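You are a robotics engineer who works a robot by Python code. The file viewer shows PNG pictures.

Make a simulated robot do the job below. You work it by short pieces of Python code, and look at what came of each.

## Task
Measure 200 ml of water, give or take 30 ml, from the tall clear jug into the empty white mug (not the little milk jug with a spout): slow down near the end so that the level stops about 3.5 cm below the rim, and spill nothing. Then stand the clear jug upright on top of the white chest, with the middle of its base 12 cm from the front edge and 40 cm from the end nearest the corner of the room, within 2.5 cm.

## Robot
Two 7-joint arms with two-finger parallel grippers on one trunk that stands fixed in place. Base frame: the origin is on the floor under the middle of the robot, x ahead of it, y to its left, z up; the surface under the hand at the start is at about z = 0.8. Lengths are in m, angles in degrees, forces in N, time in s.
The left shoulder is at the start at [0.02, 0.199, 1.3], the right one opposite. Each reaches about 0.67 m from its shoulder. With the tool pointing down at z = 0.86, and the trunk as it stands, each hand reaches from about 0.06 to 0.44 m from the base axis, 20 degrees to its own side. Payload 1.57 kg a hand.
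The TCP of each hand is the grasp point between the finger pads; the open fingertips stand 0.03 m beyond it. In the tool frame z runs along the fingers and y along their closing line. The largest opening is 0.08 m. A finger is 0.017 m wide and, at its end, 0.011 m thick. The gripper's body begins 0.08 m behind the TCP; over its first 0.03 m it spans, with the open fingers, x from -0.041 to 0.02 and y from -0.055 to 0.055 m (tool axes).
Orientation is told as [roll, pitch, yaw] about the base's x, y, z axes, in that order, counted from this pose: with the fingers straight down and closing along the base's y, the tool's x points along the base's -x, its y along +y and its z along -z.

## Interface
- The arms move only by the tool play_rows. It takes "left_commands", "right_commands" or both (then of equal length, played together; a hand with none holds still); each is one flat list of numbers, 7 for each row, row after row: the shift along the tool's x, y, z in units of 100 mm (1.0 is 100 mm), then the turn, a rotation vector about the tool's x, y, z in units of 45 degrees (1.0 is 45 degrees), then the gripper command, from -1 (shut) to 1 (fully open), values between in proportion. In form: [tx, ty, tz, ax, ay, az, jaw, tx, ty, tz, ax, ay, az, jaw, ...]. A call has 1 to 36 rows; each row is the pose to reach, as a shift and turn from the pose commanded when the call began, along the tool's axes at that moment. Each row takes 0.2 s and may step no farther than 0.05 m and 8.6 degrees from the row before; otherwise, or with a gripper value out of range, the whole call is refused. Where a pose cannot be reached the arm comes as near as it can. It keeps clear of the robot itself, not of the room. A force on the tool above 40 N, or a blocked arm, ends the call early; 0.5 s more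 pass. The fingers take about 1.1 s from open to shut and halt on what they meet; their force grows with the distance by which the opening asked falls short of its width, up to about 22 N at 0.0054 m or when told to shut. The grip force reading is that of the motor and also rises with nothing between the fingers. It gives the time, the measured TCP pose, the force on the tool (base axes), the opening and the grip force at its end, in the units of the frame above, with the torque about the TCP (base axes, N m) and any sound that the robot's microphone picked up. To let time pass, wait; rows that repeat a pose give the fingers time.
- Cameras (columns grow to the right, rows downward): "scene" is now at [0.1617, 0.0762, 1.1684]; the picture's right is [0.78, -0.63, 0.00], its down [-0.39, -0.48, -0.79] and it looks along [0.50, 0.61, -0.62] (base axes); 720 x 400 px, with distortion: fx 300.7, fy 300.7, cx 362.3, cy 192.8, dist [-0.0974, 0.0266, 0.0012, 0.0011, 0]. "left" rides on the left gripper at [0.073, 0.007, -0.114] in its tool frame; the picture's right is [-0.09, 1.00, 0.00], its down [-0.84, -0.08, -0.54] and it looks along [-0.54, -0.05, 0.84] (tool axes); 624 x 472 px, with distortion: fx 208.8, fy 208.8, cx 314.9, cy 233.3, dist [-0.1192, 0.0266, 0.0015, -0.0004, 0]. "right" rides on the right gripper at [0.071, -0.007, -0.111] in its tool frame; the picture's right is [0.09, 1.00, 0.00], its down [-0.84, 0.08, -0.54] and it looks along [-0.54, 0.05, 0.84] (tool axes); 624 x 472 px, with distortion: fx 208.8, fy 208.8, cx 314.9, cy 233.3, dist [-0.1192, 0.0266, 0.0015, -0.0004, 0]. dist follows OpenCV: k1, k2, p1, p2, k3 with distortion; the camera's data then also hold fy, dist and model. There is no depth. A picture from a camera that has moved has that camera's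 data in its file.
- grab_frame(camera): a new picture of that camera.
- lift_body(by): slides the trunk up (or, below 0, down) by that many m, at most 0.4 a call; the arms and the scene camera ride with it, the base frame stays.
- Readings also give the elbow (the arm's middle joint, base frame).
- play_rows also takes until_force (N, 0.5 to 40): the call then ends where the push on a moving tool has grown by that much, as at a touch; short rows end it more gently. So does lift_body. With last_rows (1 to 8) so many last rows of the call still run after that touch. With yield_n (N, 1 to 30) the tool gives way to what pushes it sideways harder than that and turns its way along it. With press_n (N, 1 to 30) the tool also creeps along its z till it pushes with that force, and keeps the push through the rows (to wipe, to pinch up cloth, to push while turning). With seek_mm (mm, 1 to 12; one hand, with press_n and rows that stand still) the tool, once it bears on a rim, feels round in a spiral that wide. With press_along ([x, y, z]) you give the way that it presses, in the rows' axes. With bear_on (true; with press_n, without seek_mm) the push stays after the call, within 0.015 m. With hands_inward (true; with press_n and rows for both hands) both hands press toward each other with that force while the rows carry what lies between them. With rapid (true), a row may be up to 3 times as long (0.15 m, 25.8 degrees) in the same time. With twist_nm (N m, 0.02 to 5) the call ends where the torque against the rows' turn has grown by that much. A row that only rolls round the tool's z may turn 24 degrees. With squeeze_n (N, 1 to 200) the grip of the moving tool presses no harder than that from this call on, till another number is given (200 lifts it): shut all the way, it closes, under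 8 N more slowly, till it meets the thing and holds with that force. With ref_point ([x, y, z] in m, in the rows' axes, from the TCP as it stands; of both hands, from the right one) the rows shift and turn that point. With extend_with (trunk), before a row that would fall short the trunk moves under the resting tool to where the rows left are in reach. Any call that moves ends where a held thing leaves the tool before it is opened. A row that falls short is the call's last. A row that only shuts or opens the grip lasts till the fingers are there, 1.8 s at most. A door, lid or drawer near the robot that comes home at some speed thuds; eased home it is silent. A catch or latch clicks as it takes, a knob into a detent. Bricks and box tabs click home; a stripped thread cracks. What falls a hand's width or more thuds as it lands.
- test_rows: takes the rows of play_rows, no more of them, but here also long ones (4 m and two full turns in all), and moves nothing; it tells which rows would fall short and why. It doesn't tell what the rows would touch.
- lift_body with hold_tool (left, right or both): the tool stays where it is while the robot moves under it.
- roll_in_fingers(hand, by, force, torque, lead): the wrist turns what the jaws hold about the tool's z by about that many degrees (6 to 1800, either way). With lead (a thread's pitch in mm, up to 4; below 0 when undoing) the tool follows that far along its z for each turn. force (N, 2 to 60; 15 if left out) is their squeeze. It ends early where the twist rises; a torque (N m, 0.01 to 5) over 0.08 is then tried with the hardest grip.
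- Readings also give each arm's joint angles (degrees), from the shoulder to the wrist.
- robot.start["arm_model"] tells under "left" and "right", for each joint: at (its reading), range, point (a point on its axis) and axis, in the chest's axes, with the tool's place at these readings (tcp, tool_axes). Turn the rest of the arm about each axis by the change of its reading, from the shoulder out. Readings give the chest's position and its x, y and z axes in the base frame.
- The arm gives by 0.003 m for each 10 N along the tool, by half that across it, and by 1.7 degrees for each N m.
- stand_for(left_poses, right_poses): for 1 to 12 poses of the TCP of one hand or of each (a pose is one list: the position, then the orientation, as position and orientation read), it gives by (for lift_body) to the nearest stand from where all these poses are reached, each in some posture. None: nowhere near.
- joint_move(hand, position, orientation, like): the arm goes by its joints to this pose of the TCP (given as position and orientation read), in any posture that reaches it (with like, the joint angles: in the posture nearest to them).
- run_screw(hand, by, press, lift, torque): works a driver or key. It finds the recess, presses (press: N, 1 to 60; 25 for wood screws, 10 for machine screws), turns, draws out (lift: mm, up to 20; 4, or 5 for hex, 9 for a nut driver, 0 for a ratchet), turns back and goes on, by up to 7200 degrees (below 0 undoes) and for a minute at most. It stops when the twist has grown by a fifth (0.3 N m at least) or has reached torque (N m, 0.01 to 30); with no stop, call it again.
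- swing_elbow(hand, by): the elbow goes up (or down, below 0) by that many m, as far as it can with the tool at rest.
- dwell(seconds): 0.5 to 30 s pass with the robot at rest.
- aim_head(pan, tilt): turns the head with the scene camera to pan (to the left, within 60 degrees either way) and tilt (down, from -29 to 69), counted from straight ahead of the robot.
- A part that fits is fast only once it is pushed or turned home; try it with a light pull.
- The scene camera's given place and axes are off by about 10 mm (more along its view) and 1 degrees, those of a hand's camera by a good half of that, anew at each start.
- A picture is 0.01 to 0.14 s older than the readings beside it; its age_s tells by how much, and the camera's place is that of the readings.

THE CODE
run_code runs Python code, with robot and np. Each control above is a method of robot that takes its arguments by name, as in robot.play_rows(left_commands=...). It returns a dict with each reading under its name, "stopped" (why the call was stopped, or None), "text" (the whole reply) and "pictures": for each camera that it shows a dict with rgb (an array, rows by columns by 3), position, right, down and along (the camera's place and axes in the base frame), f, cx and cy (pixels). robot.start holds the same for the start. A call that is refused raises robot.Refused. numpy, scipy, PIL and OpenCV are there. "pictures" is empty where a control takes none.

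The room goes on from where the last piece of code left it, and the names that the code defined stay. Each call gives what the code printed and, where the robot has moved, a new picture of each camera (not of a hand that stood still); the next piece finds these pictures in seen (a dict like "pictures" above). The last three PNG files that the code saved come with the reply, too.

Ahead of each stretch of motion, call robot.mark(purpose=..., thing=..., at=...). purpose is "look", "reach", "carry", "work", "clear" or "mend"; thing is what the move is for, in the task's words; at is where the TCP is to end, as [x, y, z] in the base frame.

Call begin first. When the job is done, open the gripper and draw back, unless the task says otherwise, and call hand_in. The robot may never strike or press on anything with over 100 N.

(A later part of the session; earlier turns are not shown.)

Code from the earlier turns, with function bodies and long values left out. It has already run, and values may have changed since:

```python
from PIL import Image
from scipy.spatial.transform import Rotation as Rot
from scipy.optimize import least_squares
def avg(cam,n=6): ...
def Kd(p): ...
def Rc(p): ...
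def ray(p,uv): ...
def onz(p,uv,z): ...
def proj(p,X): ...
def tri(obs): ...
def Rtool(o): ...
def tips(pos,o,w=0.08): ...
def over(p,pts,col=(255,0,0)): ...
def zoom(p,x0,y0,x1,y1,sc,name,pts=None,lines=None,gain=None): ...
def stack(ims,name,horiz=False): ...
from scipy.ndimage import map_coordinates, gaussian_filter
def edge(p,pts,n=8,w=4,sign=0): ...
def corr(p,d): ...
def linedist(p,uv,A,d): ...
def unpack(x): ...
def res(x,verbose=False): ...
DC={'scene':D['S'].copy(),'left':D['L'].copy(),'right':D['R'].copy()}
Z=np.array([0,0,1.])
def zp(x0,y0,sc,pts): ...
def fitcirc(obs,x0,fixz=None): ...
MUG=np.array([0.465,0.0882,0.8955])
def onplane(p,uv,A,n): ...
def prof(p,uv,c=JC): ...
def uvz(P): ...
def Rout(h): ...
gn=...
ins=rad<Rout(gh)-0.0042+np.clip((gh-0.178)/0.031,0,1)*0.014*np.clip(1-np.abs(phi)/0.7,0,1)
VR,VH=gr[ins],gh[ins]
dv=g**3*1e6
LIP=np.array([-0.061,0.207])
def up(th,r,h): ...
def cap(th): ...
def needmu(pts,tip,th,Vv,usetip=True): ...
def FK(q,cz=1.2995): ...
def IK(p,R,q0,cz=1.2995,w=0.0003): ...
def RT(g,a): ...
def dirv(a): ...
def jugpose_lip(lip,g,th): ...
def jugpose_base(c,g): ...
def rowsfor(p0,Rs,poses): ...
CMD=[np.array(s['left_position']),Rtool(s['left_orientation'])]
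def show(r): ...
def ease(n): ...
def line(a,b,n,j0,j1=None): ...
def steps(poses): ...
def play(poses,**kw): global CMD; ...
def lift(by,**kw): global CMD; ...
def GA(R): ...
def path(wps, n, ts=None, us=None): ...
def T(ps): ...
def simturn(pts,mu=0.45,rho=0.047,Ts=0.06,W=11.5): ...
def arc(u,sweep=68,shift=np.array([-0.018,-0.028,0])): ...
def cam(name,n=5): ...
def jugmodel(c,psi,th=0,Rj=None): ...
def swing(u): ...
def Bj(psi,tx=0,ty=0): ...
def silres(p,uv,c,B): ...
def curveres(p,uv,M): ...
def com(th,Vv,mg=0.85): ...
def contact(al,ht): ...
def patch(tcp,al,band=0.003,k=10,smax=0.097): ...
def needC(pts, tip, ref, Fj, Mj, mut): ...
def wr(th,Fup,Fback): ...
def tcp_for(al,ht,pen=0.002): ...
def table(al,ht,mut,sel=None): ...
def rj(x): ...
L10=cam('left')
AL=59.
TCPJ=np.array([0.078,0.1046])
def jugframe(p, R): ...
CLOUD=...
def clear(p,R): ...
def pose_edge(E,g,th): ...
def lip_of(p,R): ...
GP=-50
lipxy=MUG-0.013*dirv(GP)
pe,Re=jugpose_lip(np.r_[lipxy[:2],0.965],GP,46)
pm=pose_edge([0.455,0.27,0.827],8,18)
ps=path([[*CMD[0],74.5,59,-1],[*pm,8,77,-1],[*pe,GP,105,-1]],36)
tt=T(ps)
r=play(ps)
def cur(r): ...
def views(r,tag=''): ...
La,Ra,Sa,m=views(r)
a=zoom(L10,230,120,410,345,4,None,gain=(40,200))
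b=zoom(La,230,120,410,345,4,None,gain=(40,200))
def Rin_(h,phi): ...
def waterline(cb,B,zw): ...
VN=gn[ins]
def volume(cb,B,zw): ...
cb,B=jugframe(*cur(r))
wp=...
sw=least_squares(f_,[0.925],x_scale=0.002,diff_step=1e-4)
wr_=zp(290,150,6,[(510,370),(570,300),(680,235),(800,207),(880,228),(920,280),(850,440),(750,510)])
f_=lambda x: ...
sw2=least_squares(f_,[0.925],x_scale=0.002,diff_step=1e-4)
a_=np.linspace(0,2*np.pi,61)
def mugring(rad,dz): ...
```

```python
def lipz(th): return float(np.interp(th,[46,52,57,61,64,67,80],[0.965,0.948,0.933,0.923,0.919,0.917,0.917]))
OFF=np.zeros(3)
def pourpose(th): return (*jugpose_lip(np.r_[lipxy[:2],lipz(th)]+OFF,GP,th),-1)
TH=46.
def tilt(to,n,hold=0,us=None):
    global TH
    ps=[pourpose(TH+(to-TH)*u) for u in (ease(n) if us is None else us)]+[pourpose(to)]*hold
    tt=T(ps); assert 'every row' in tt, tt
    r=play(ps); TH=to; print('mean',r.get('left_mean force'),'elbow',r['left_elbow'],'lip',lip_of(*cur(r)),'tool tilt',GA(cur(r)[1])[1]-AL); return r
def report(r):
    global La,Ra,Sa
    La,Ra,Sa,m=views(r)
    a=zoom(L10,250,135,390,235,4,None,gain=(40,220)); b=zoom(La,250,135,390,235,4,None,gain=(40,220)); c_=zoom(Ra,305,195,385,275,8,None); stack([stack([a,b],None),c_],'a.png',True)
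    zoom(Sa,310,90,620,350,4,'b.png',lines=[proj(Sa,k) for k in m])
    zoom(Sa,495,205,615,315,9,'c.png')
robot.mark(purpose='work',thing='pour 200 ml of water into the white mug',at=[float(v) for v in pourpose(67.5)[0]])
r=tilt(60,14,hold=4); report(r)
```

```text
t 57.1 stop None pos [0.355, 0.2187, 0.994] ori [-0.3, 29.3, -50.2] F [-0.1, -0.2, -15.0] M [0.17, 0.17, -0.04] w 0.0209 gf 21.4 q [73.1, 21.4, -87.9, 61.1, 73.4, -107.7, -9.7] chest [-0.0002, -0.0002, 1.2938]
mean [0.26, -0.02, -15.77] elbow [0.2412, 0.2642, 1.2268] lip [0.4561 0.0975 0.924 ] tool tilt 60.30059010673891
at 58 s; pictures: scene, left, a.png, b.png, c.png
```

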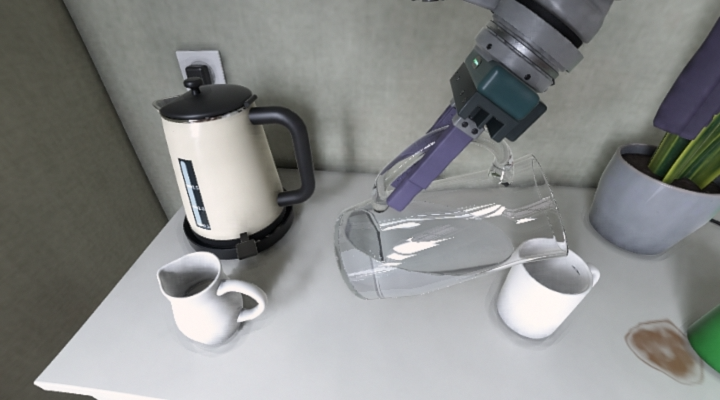

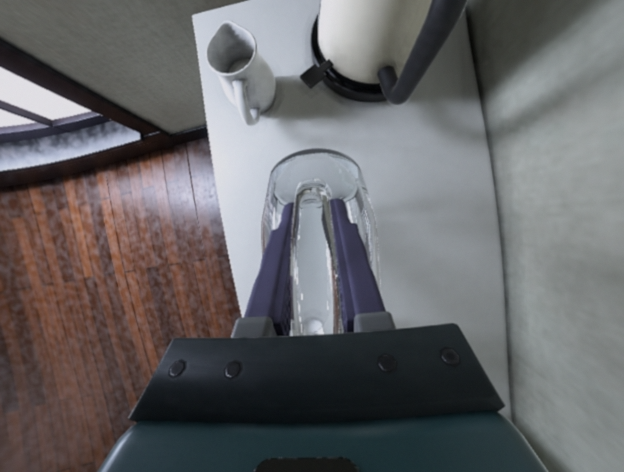

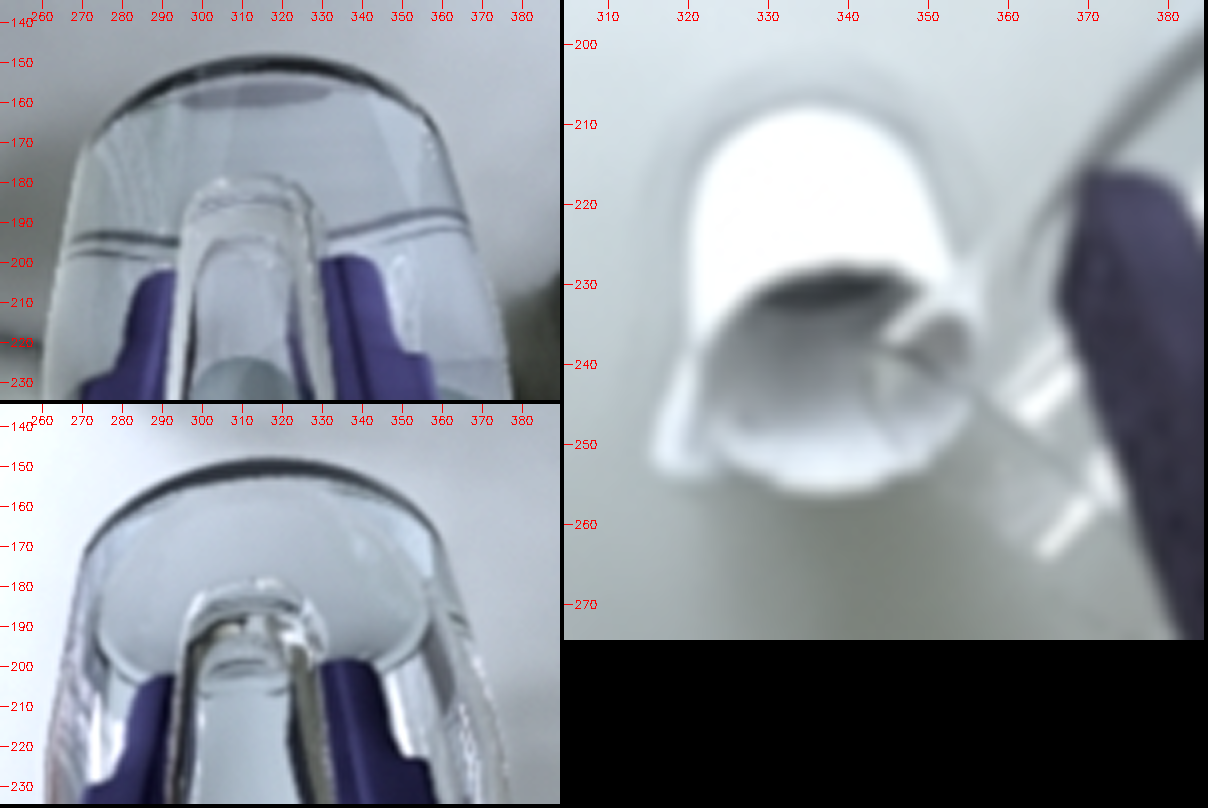

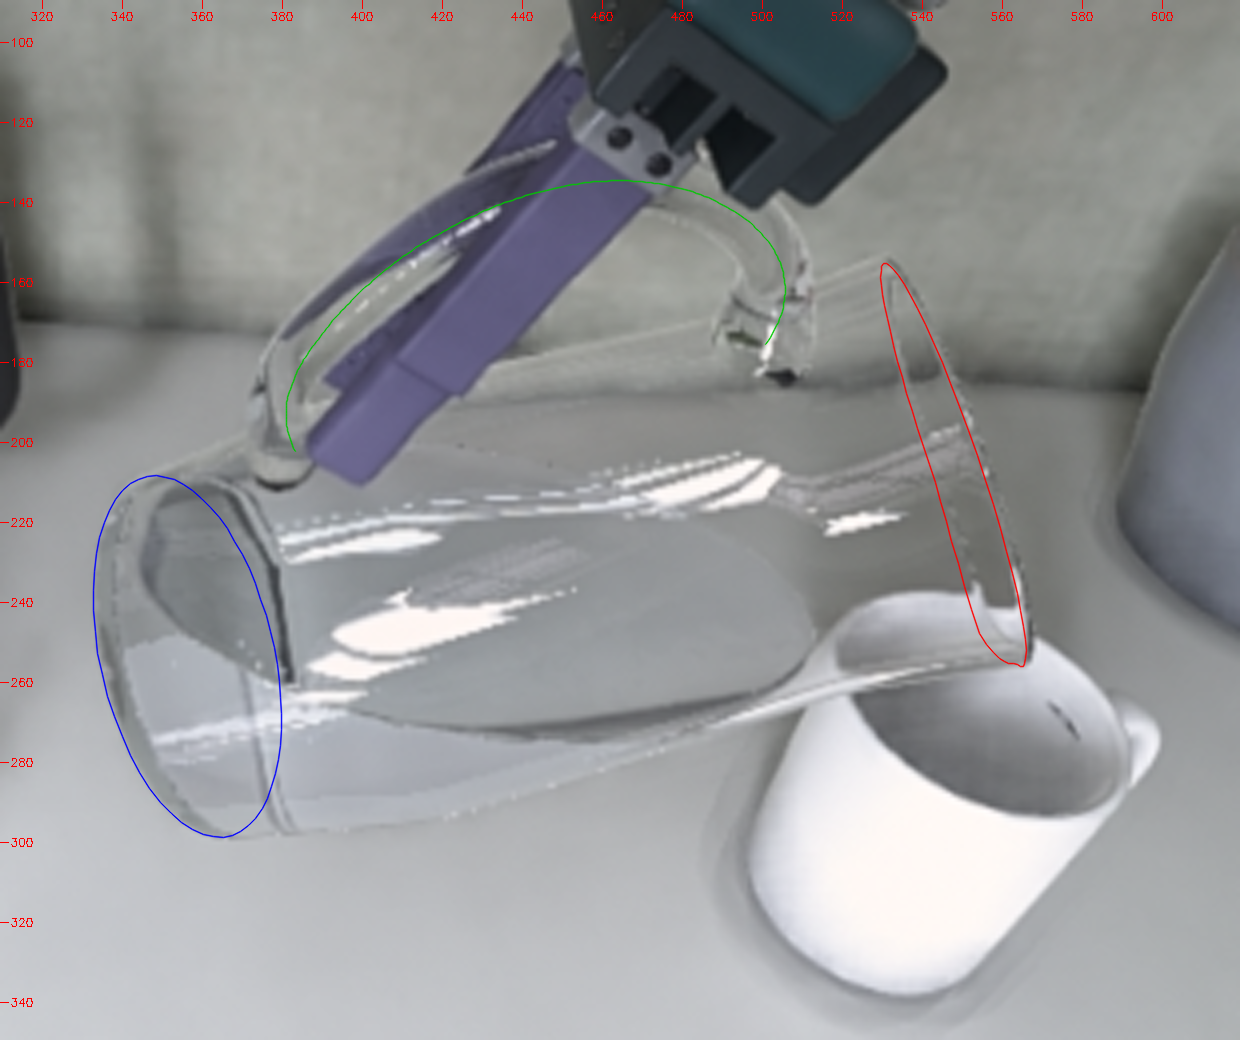

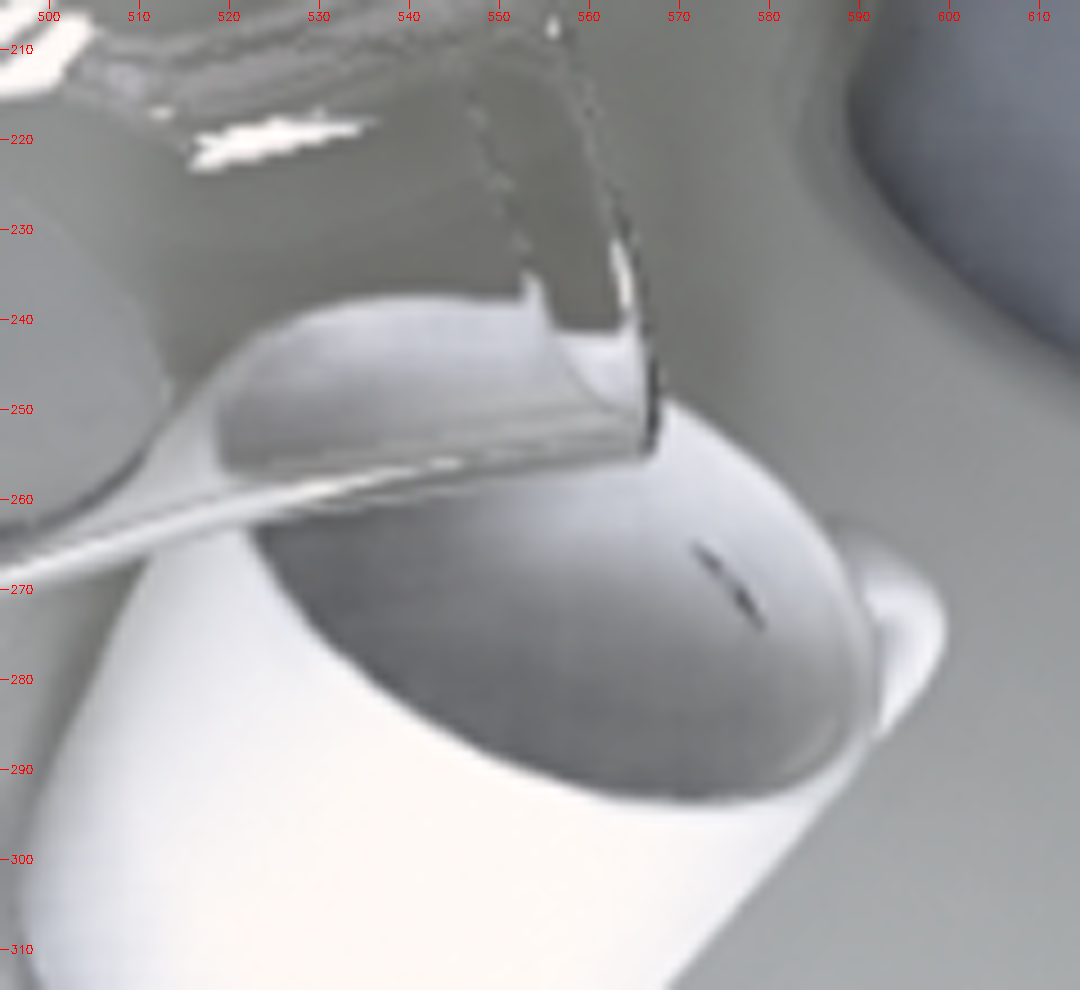

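```python
S60,R60=Sa,Ra
OFF=0.002*dirv(GP)
r=tilt(64.5,12,hold=5); 
Image.fromarray(r['pictures']['scene']['rgb']).save('end_scene.png') if 'scene' in r['pictures'] else None
report(r)
```

```text
t 61.2 stop None pos [0.3606, 0.2126, 0.9986] ori [-0.1, 33.7, -49.8] F [0.3, -0.2, -15.3] M [0.1, 0.1, -0.01] w 0.0209 gf 22.0 q [74.0, 14.0, -89.6, 49.5, 72.5, -110.2, -13.9] chest [-0.0002, -0.0002, 1.2938]
mean [-0.09, -0.1, -15.68] elbow [0.2478, 0.2312, 1.2253] lip [0.4587 0.0965 0.9167] tool tilt 64.70006816423873
at 66 s; pictures: scene, left, a.png, b.png, c.png
```

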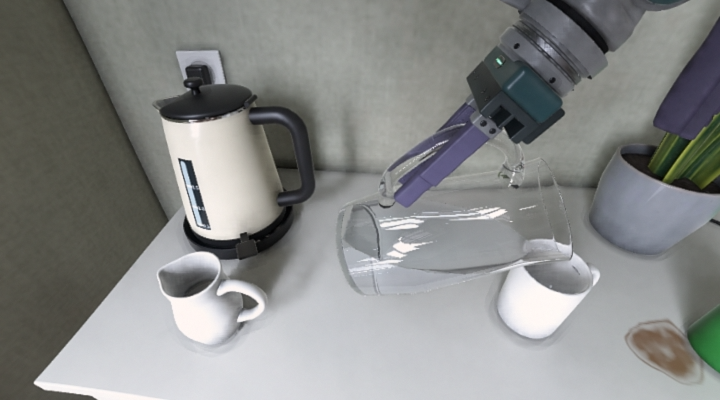

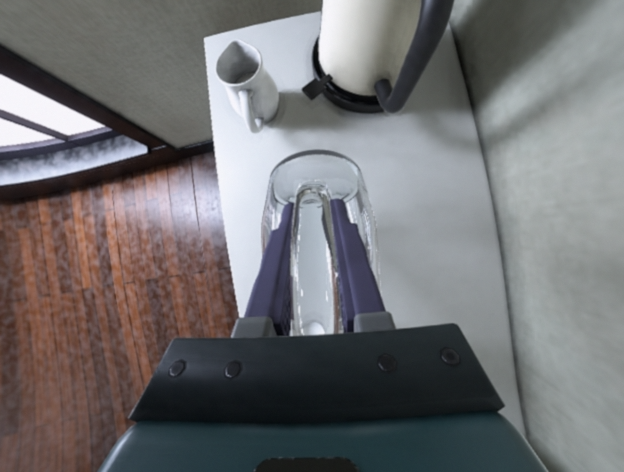

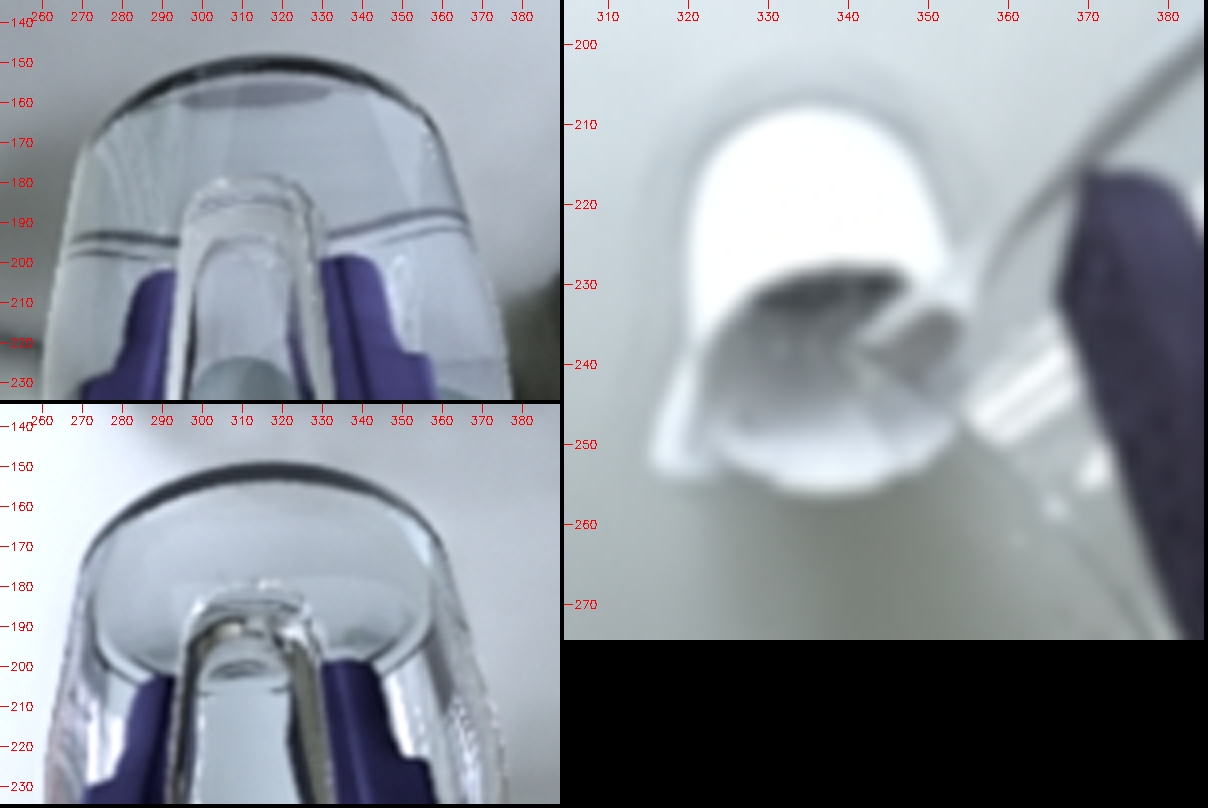

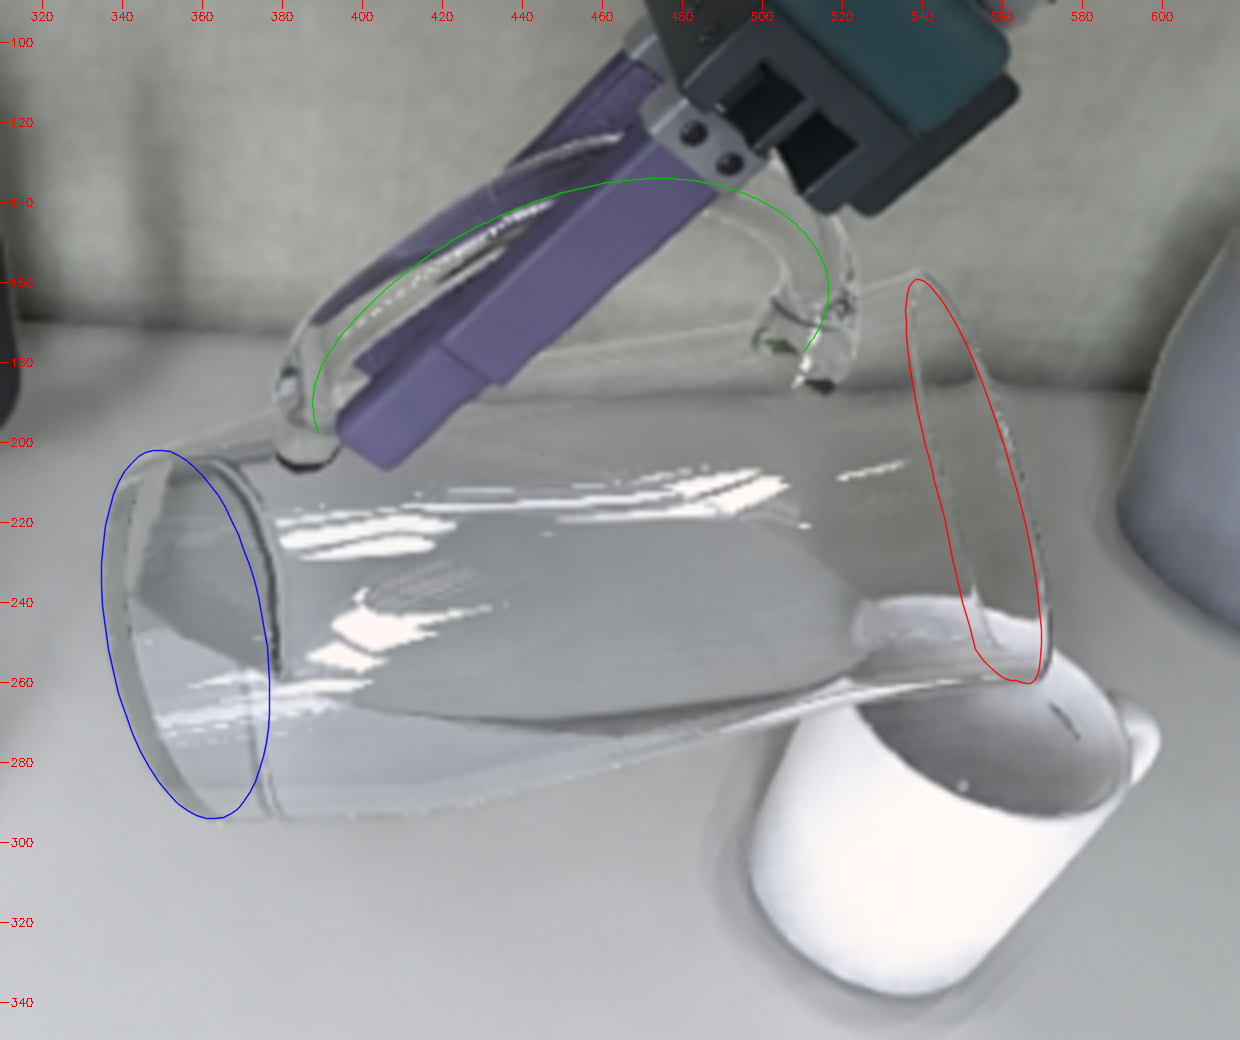

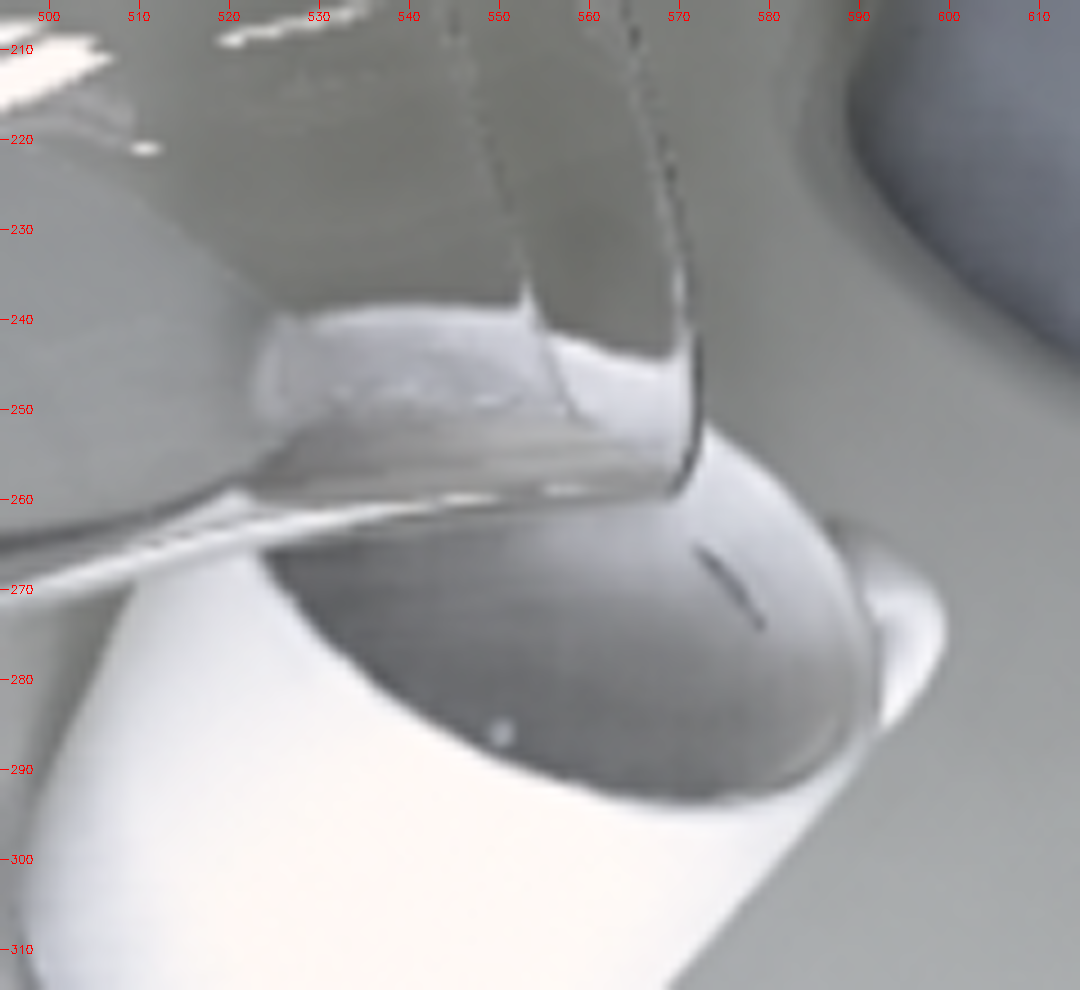

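```python
r=tilt(67.5,10,hold=10)
def quick(n=2):
    global Sa,Ra
    Sa=cam('scene',n); Ra=cam('right',n)
    a=zoom(Sa,495,225,615,315,8,None); b=zoom(Ra,310,215,370,265,12,None); stack([a,b],'c.png',True)
print(list(r['pictures']))
pz=r['pictures']['scene']; zoom(pz,440,180,640,360,5,'b.png')
quick()
```

```text
t 69.8 stop None pos [0.3636, 0.2106, 1.0062] ori [0.0, 36.7, -49.8] F [-0.7, 0.5, -14.7] M [0.11, 0.06, -0.03] w 0.0209 gf 21.4 q [74.7, 8.7, -90.8, 40.9, 71.6, -111.7, -17.4] chest [-0.0002, -0.0002, 1.2938]
mean [-0.14, 0.05, -15.23] elbow [0.2506, 0.21, 1.2278] lip [0.4588 0.098  0.9165] tool tilt 67.7
[]
Traceback (most recent call last):
  File "code54", line 8, in <module>
    pz=r['pictures']['scene']; zoom(pz,440,180,640,360,5,'b.png')
       ~~~~~~~~~~~~~^^^^^^^^^
KeyError: 'scene'
at 70 s; pictures: scene, left
```

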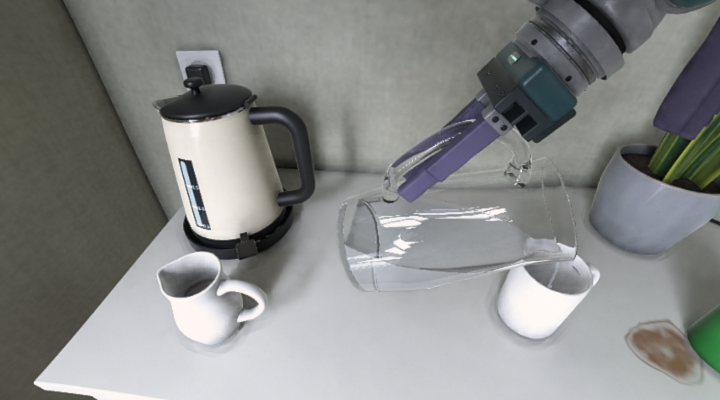

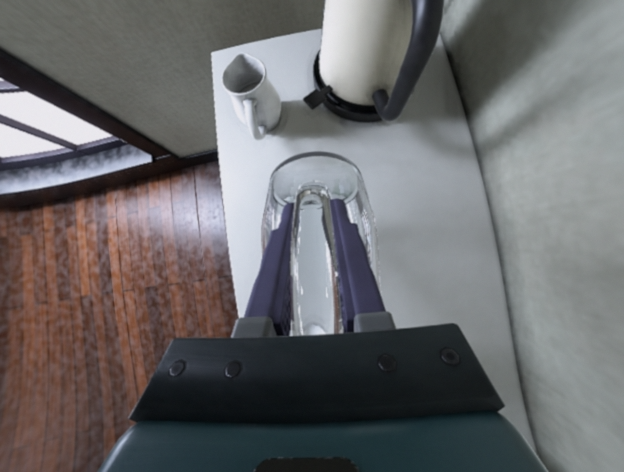

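```python
zoom(seen['scene'],460,190,630,350,6,'b.png')
a=zoom(L10,250,135,390,235,4,None,gain=(40,220)); b=zoom(seen['left'],250,135,390,235,4,None,gain=(40,220)); stack([a,b],'a.png',True)
quick()
```

```text
at 74 s; pictures: b.png, a.png, c.png
```

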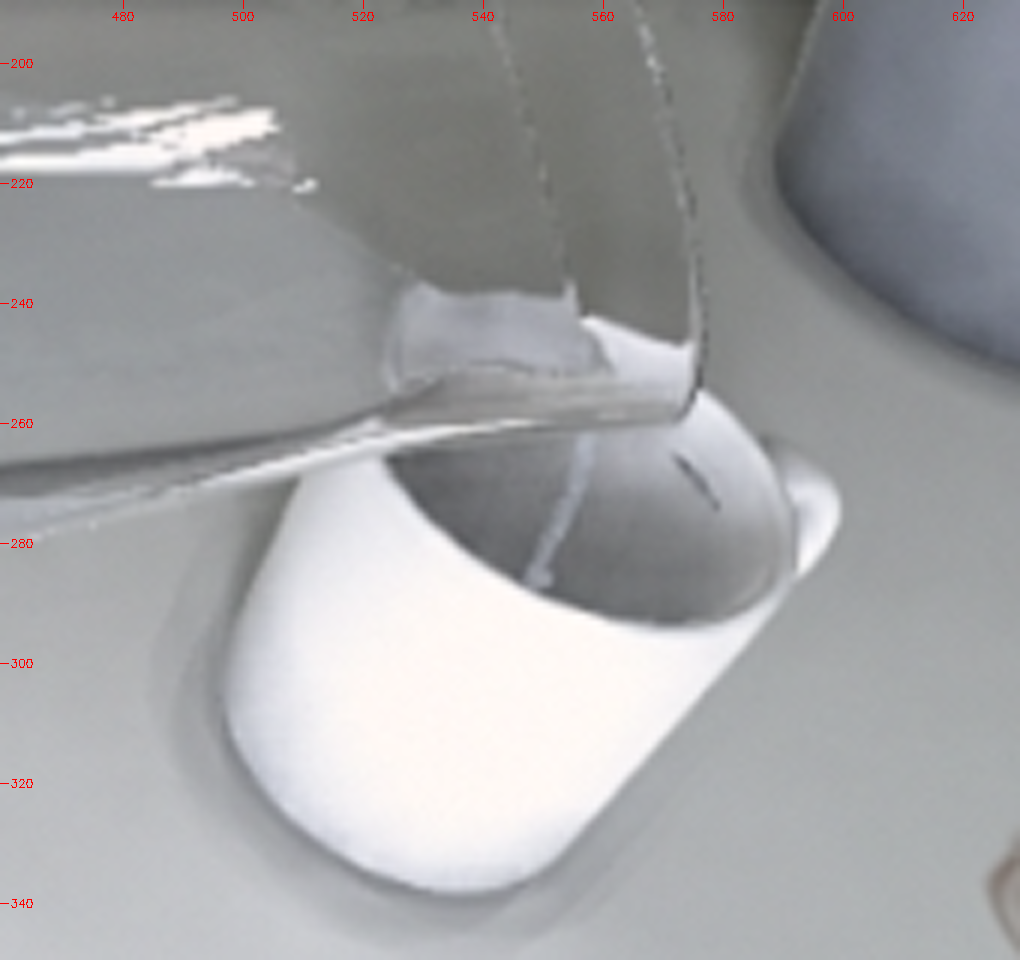

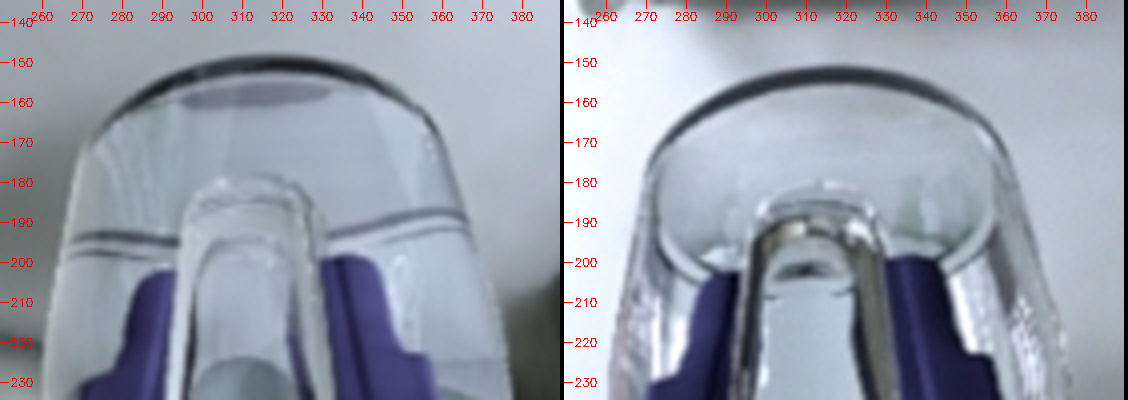

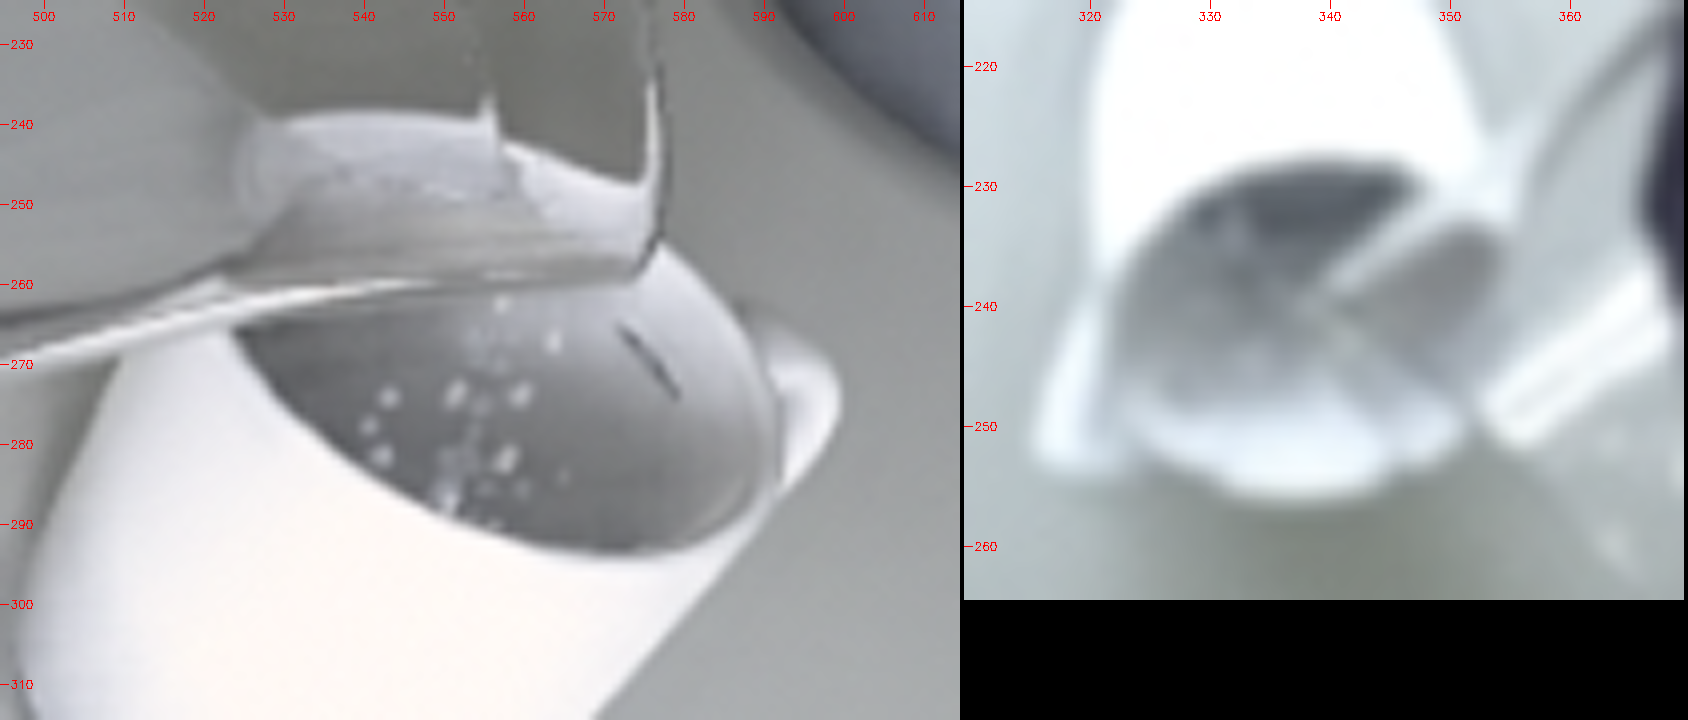

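```python
nP=np.cross(Z,dirv(GP)); Sx=corr(seen['scene'],DC['scene'])
for uv in [(561,252),(557,262),(555,272),(549.5,285),(574,259)]:
    P=onplane(Sx,[uv],lip_of(*cur(r)),nP)[0]; print(uv,'along',round((P-MUG)@dirv(GP),4),'side',round((P-MUG)@nP,4),'z',round(P[2],4))
r2=robot.dwell(seconds=2.0); print(r2['clock'],r2['left_mean force'],r2['left_moment'])
Ra=cam('right',3)
a=zoom(Ra,315,220,360,260,16,None,lines=[proj(Ra,mugring(0.035,d)) for d in (0,0.035,0.05,0.065,0.085)]); b=zoom(Ra,315,220,360,260,16,None,gain=(60,220)); stack([a,b],'a.png',True)
```

```text
(561, 252) along -0.0014 side 0.0015 z 0.9164
(557, 262) along 0.001 side 0.0015 z 0.9003
(555, 272) along 0.0056 side 0.0015 z 0.8836
(549.5, 285) along 0.009 side 0.0015 z 0.8596
(574, 259) along 0.0162 side 0.0015 z 0.9082
78.4 [0.13, 0.07, -14.84] [0.13, 0.07, 0.01]
at 78 s; pictures: scene, a.png
```

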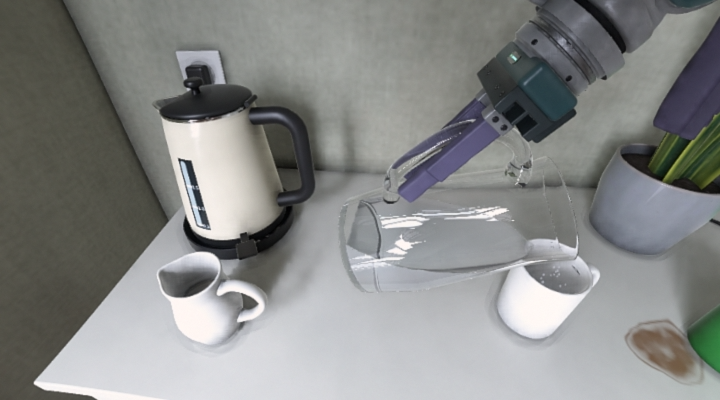

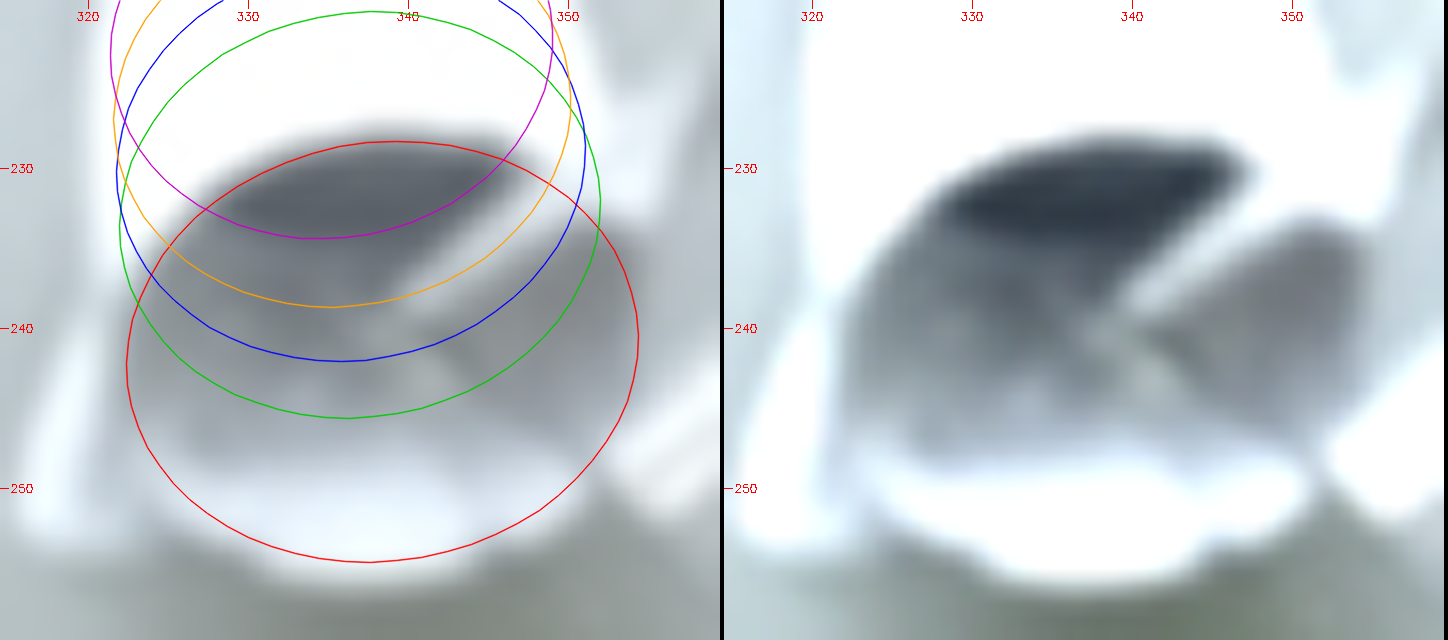

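```python
S67=cam('scene',2); R67=Ra
OFF=0.0005*dirv(GP)
r=tilt(69.5,9,hold=14)
r2=robot.dwell(seconds=2.0); print(r2['clock'],r2['left_mean force'],r2['left_moment'])
def med(name,n):
    fs=[robot.grab_frame(camera=name)['pictures'][name] for i in range(n)]
    p=dict(fs[-1]); p['rgb']=np.median([f['rgb'] for f in fs],0).astype(np.uint8); return corr(p,DC[name])
Sa=med('scene',5); Ra=cam('right',2); La=cam('left',1)
a=zoom(Sa,515,245,600,302,10,None,gain=(80,200)); b=zoom(Sa,515,245,600,302,10,None,lines=[proj(Sa,mugring(0.0358,d)) for d in (0.0,0.035,0.045,0.055)]); stack([a,b],'c.png',True)
a=zoom(Ra,315,220,360,260,16,None,lines=[proj(Ra,mugring(0.035,d)) for d in (0,0.035,0.05,0.065,0.085)]); b=zoom(Ra,315,220,360,260,16,None,gain=(60,220)); stack([a,b],'a.png',True)
a=zoom(L10,250,135,390,235,4,None,gain=(40,220)); b=zoom(La,250,135,390,235,4,None,gain=(40,220)); _=stack([a,b],'b.png',True)
```

```text
t 83.1 stop None pos [0.3646, 0.2087, 1.0102] ori [0.1, 38.6, -49.8] F [0.1, 1.0, -14.6] M [0.08, 0.05, -0.03] w 0.0208 gf 22.3 q [75.2, 5.2, -91.7, 34.7, 70.9, -112.6, -20.5] chest [-0.0002, -0.0002, 1.2938]
mean [-0.08, 0.19, -14.85] elbow [0.2531, 0.1926, 1.2297] lip [0.4578 0.0984 0.9156] tool tilt 69.60006853673835
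85.3 [-0.23, 0.0, -14.92] [0.11, 0.07, 0.01]
at 88 s; pictures: scene, left, c.png, a.png, b.png
```

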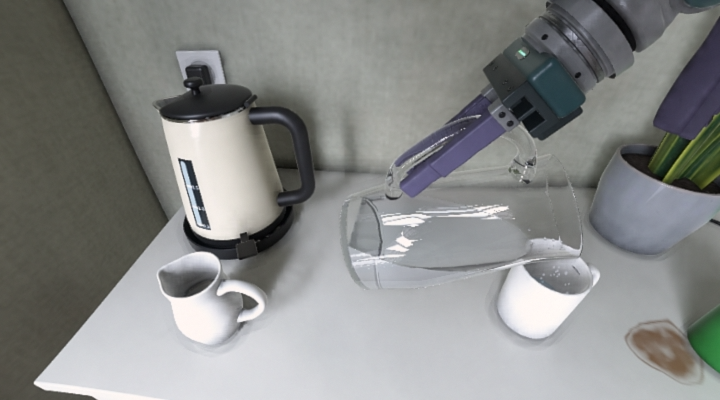

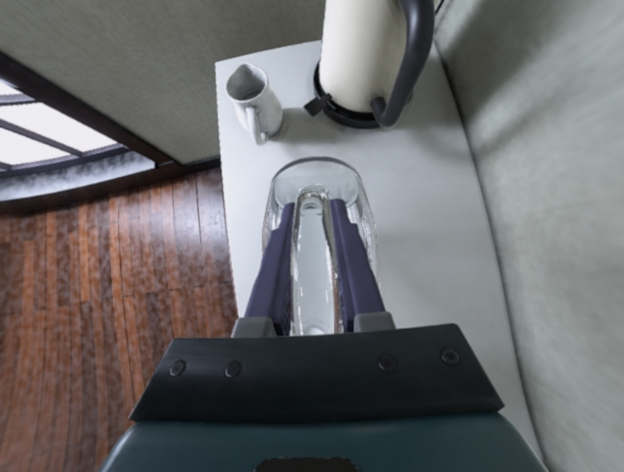

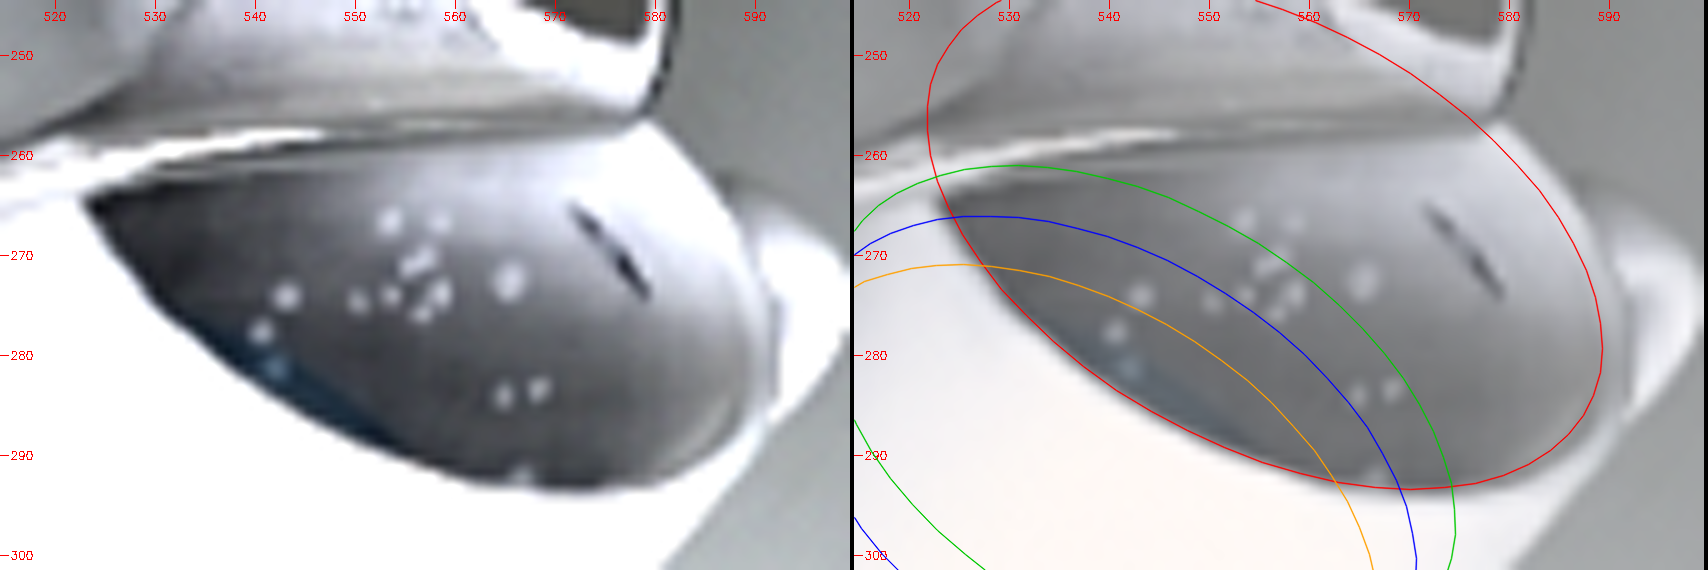

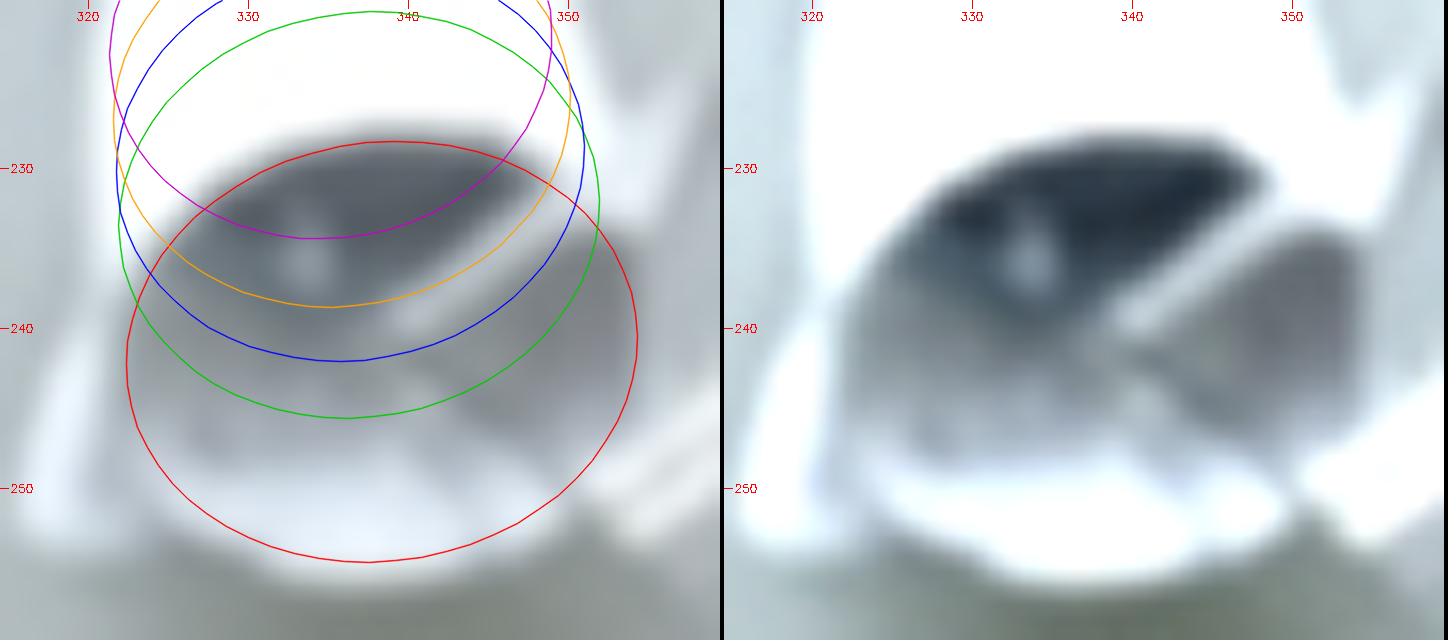

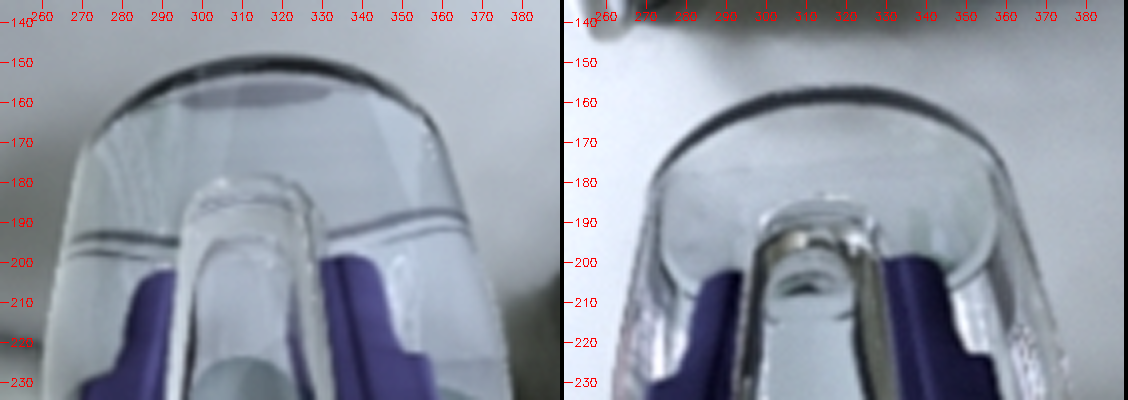

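```python
PC=np.array([0.100,0.143])
def rot2(d,th): t=np.radians(th); return np.array([d[0]*np.cos(t)-d[1]*np.sin(t),d[0]*np.sin(t)+d[1]*np.cos(t)])
def pose_slip(lip,g,th,dl,roll=0):
    v=rot2(PC-LIP,th)+rot2(TCPJ-PC,th+dl); off=-v[0]*dirv(g)+v[1]*Z; R=RT(g,AL+th+dl)
    Q_=Rot.from_rotvec(np.radians(roll)*dirv(g)).as_matrix()
    return np.array(lip)+Q_@off,Q_@R
def lip_slip(p,R,dl):
    g,a=GA(R); th=a-AL-dl; v=rot2(PC-LIP,th)+rot2(TCPJ-PC,th+dl); return p+v[0]*dirv(g)-v[1]*Z
print('lip now',lip_slip(*CMD,3.2)-MUG,(lip_slip(*CMD,3.2)-MUG)@dirv(GP), proj(Sa,lip_slip(*cur(r),3.2)))
for g,dx,roll in ((-50,0,0),(-50,-0.008,0),(-50,-0.008,4),(-58,-0.008,4),(-58,-0.008,6)):
    lipp=MUG-0.010*dirv(g)+np.array([dx,0,0.021])
    ps=[(*pose_slip(lipp,g,69.5,dl,roll),-1) for dl in np.arange(3,13,1.0)]
    print(g,dx,roll,'wrist',(ps[4][0]-0.21*ps[4][1][:,2]).round(3),robot.test_rows(left_commands=rowsfor(*CMD,ps))['text'][:150])
```

```text
lip now [-0.0035  0.0042  0.0282] -0.0055144104793302135 [[559.6937 248.2509]]
-50 0 0 wrist [0.459 0.095 1.162] left hand would fall short: row 6, 7, 8, 9, 10 (row 6: the arm is stretched; short by 0.002 m and 3.0 degrees; the last pose is in reach with the trun
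-50 -0.008 0 wrist [0.451 0.095 1.162] left hand would fall short: row 9, 10 (row 9: joint 6 at its end (1 is at the shoulder); short by 0.002 m and 3.0 degrees; the last pose is in reach w
-50 -0.008 4 wrist [0.438 0.084 1.161] every row is in reach
-58 -0.008 4 wrist [0.438 0.087 1.161] every row is in reach
-58 -0.008 6 wrist [0.431 0.082 1.16 ] every row is in reach
at 88 s; pictures: scene
```

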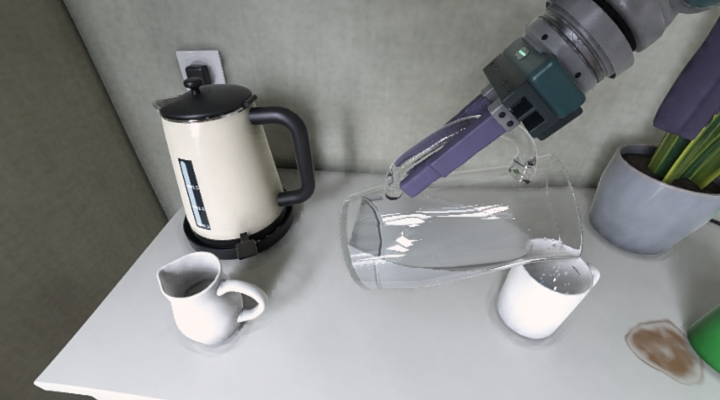

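```python
def basev(p):
    g=gaussian_filter(p['rgb'].astype(float).mean(2),0.5)[135:190,310:324].mean(1)
    vs=np.arange(0,54,0.1); pr=map_coordinates(g,[vs],order=3); d=np.gradient(pr); return 135+vs[np.argmin(d)]
v0=basev(L10); print(v0,basev(La))
def slip(): return (basev(robot.grab_frame(camera='left')['pictures']['left'])-v0)/2.5
DL=(basev(La)-v0)/2.5; print('slip',DL)
LIPP=MUG-0.010*dirv(GP)+np.array([-0.006,0,0.023])
def step_to(th,n,hold):
    global DL
    tgt=pose_slip(LIPP,GP,th,DL)
    ps=line(CMD,tgt,n,-1)+[(*tgt,-1)]*hold
    tt=T(ps); assert 'every row' in tt, tt
    r=play(ps); DL=slip(); tool=GA(cur(r)[1])[1]-AL
    print('tool',round(tool,2),'slip',round(DL,2),'true',round(tool-DL,2),'mean',r.get('left_mean force')); return r,tool-DL
robot.mark(purpose='work',thing='pour 200 ml of water into the white mug',at=[float(v) for v in pose_slip(LIPP,GP,69.3,DL+1)[0]])
r,tr_=step_to(68.3,9,4)
for k in range(2):
    if tr_<67.7: r,tr_=step_to(68.3,7,4)
r2=robot.dwell(seconds=2.5); print(r2['clock'],r2['left_mean force'],r2['left_moment'])
def level_views(n=4):
    global Sa,Ra
    Sa=med('scene',n); Ra=cam('right',2)
    a=zoom(Sa,515,245,600,302,10,None,gain=(80,200)); b=zoom(Sa,515,245,600,302,10,None,lines=[proj(Sa,mugring(0.0358,d)) for d in (0.0,0.035,0.045,0.055)]); stack([a,b],'c.png',True)
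    a=zoom(Ra,315,220,360,260,16,None,lines=[proj(Ra,mugring(0.035,d)) for d in (0,0.035,0.05,0.065,0.085)]); b=zoom(Ra,315,220,360,260,16,None,gain=(60,220)); stack([a,b],'a.png',True)
level_views(); print('slip',slip())
```

```text
148.5 156.4
slip 3.1600000000000024
t 90.4 stop None pos [0.3589, 0.2094, 1.0111] ori [-0.3, 40.5, -50.0] F [-1.6, -1.2, -14.9] M [0.08, 0.01, -0.01] w 0.0208 gf 22.2 q [74.7, 5.2, -91.9, 35.5, 70.7, -114.1, -19.8] chest [-0.0001, -0.0002, 1.2938]
tool 71.5 slip 3.52 true 67.98 mean [-0.11, -0.07, -14.55]
93.4 [-0.07, -0.1, -14.62] [0.1, 0.06, 0.0]
slip 3.9200000000000044
at 96 s; pictures: scene, left, c.png, a.png
```

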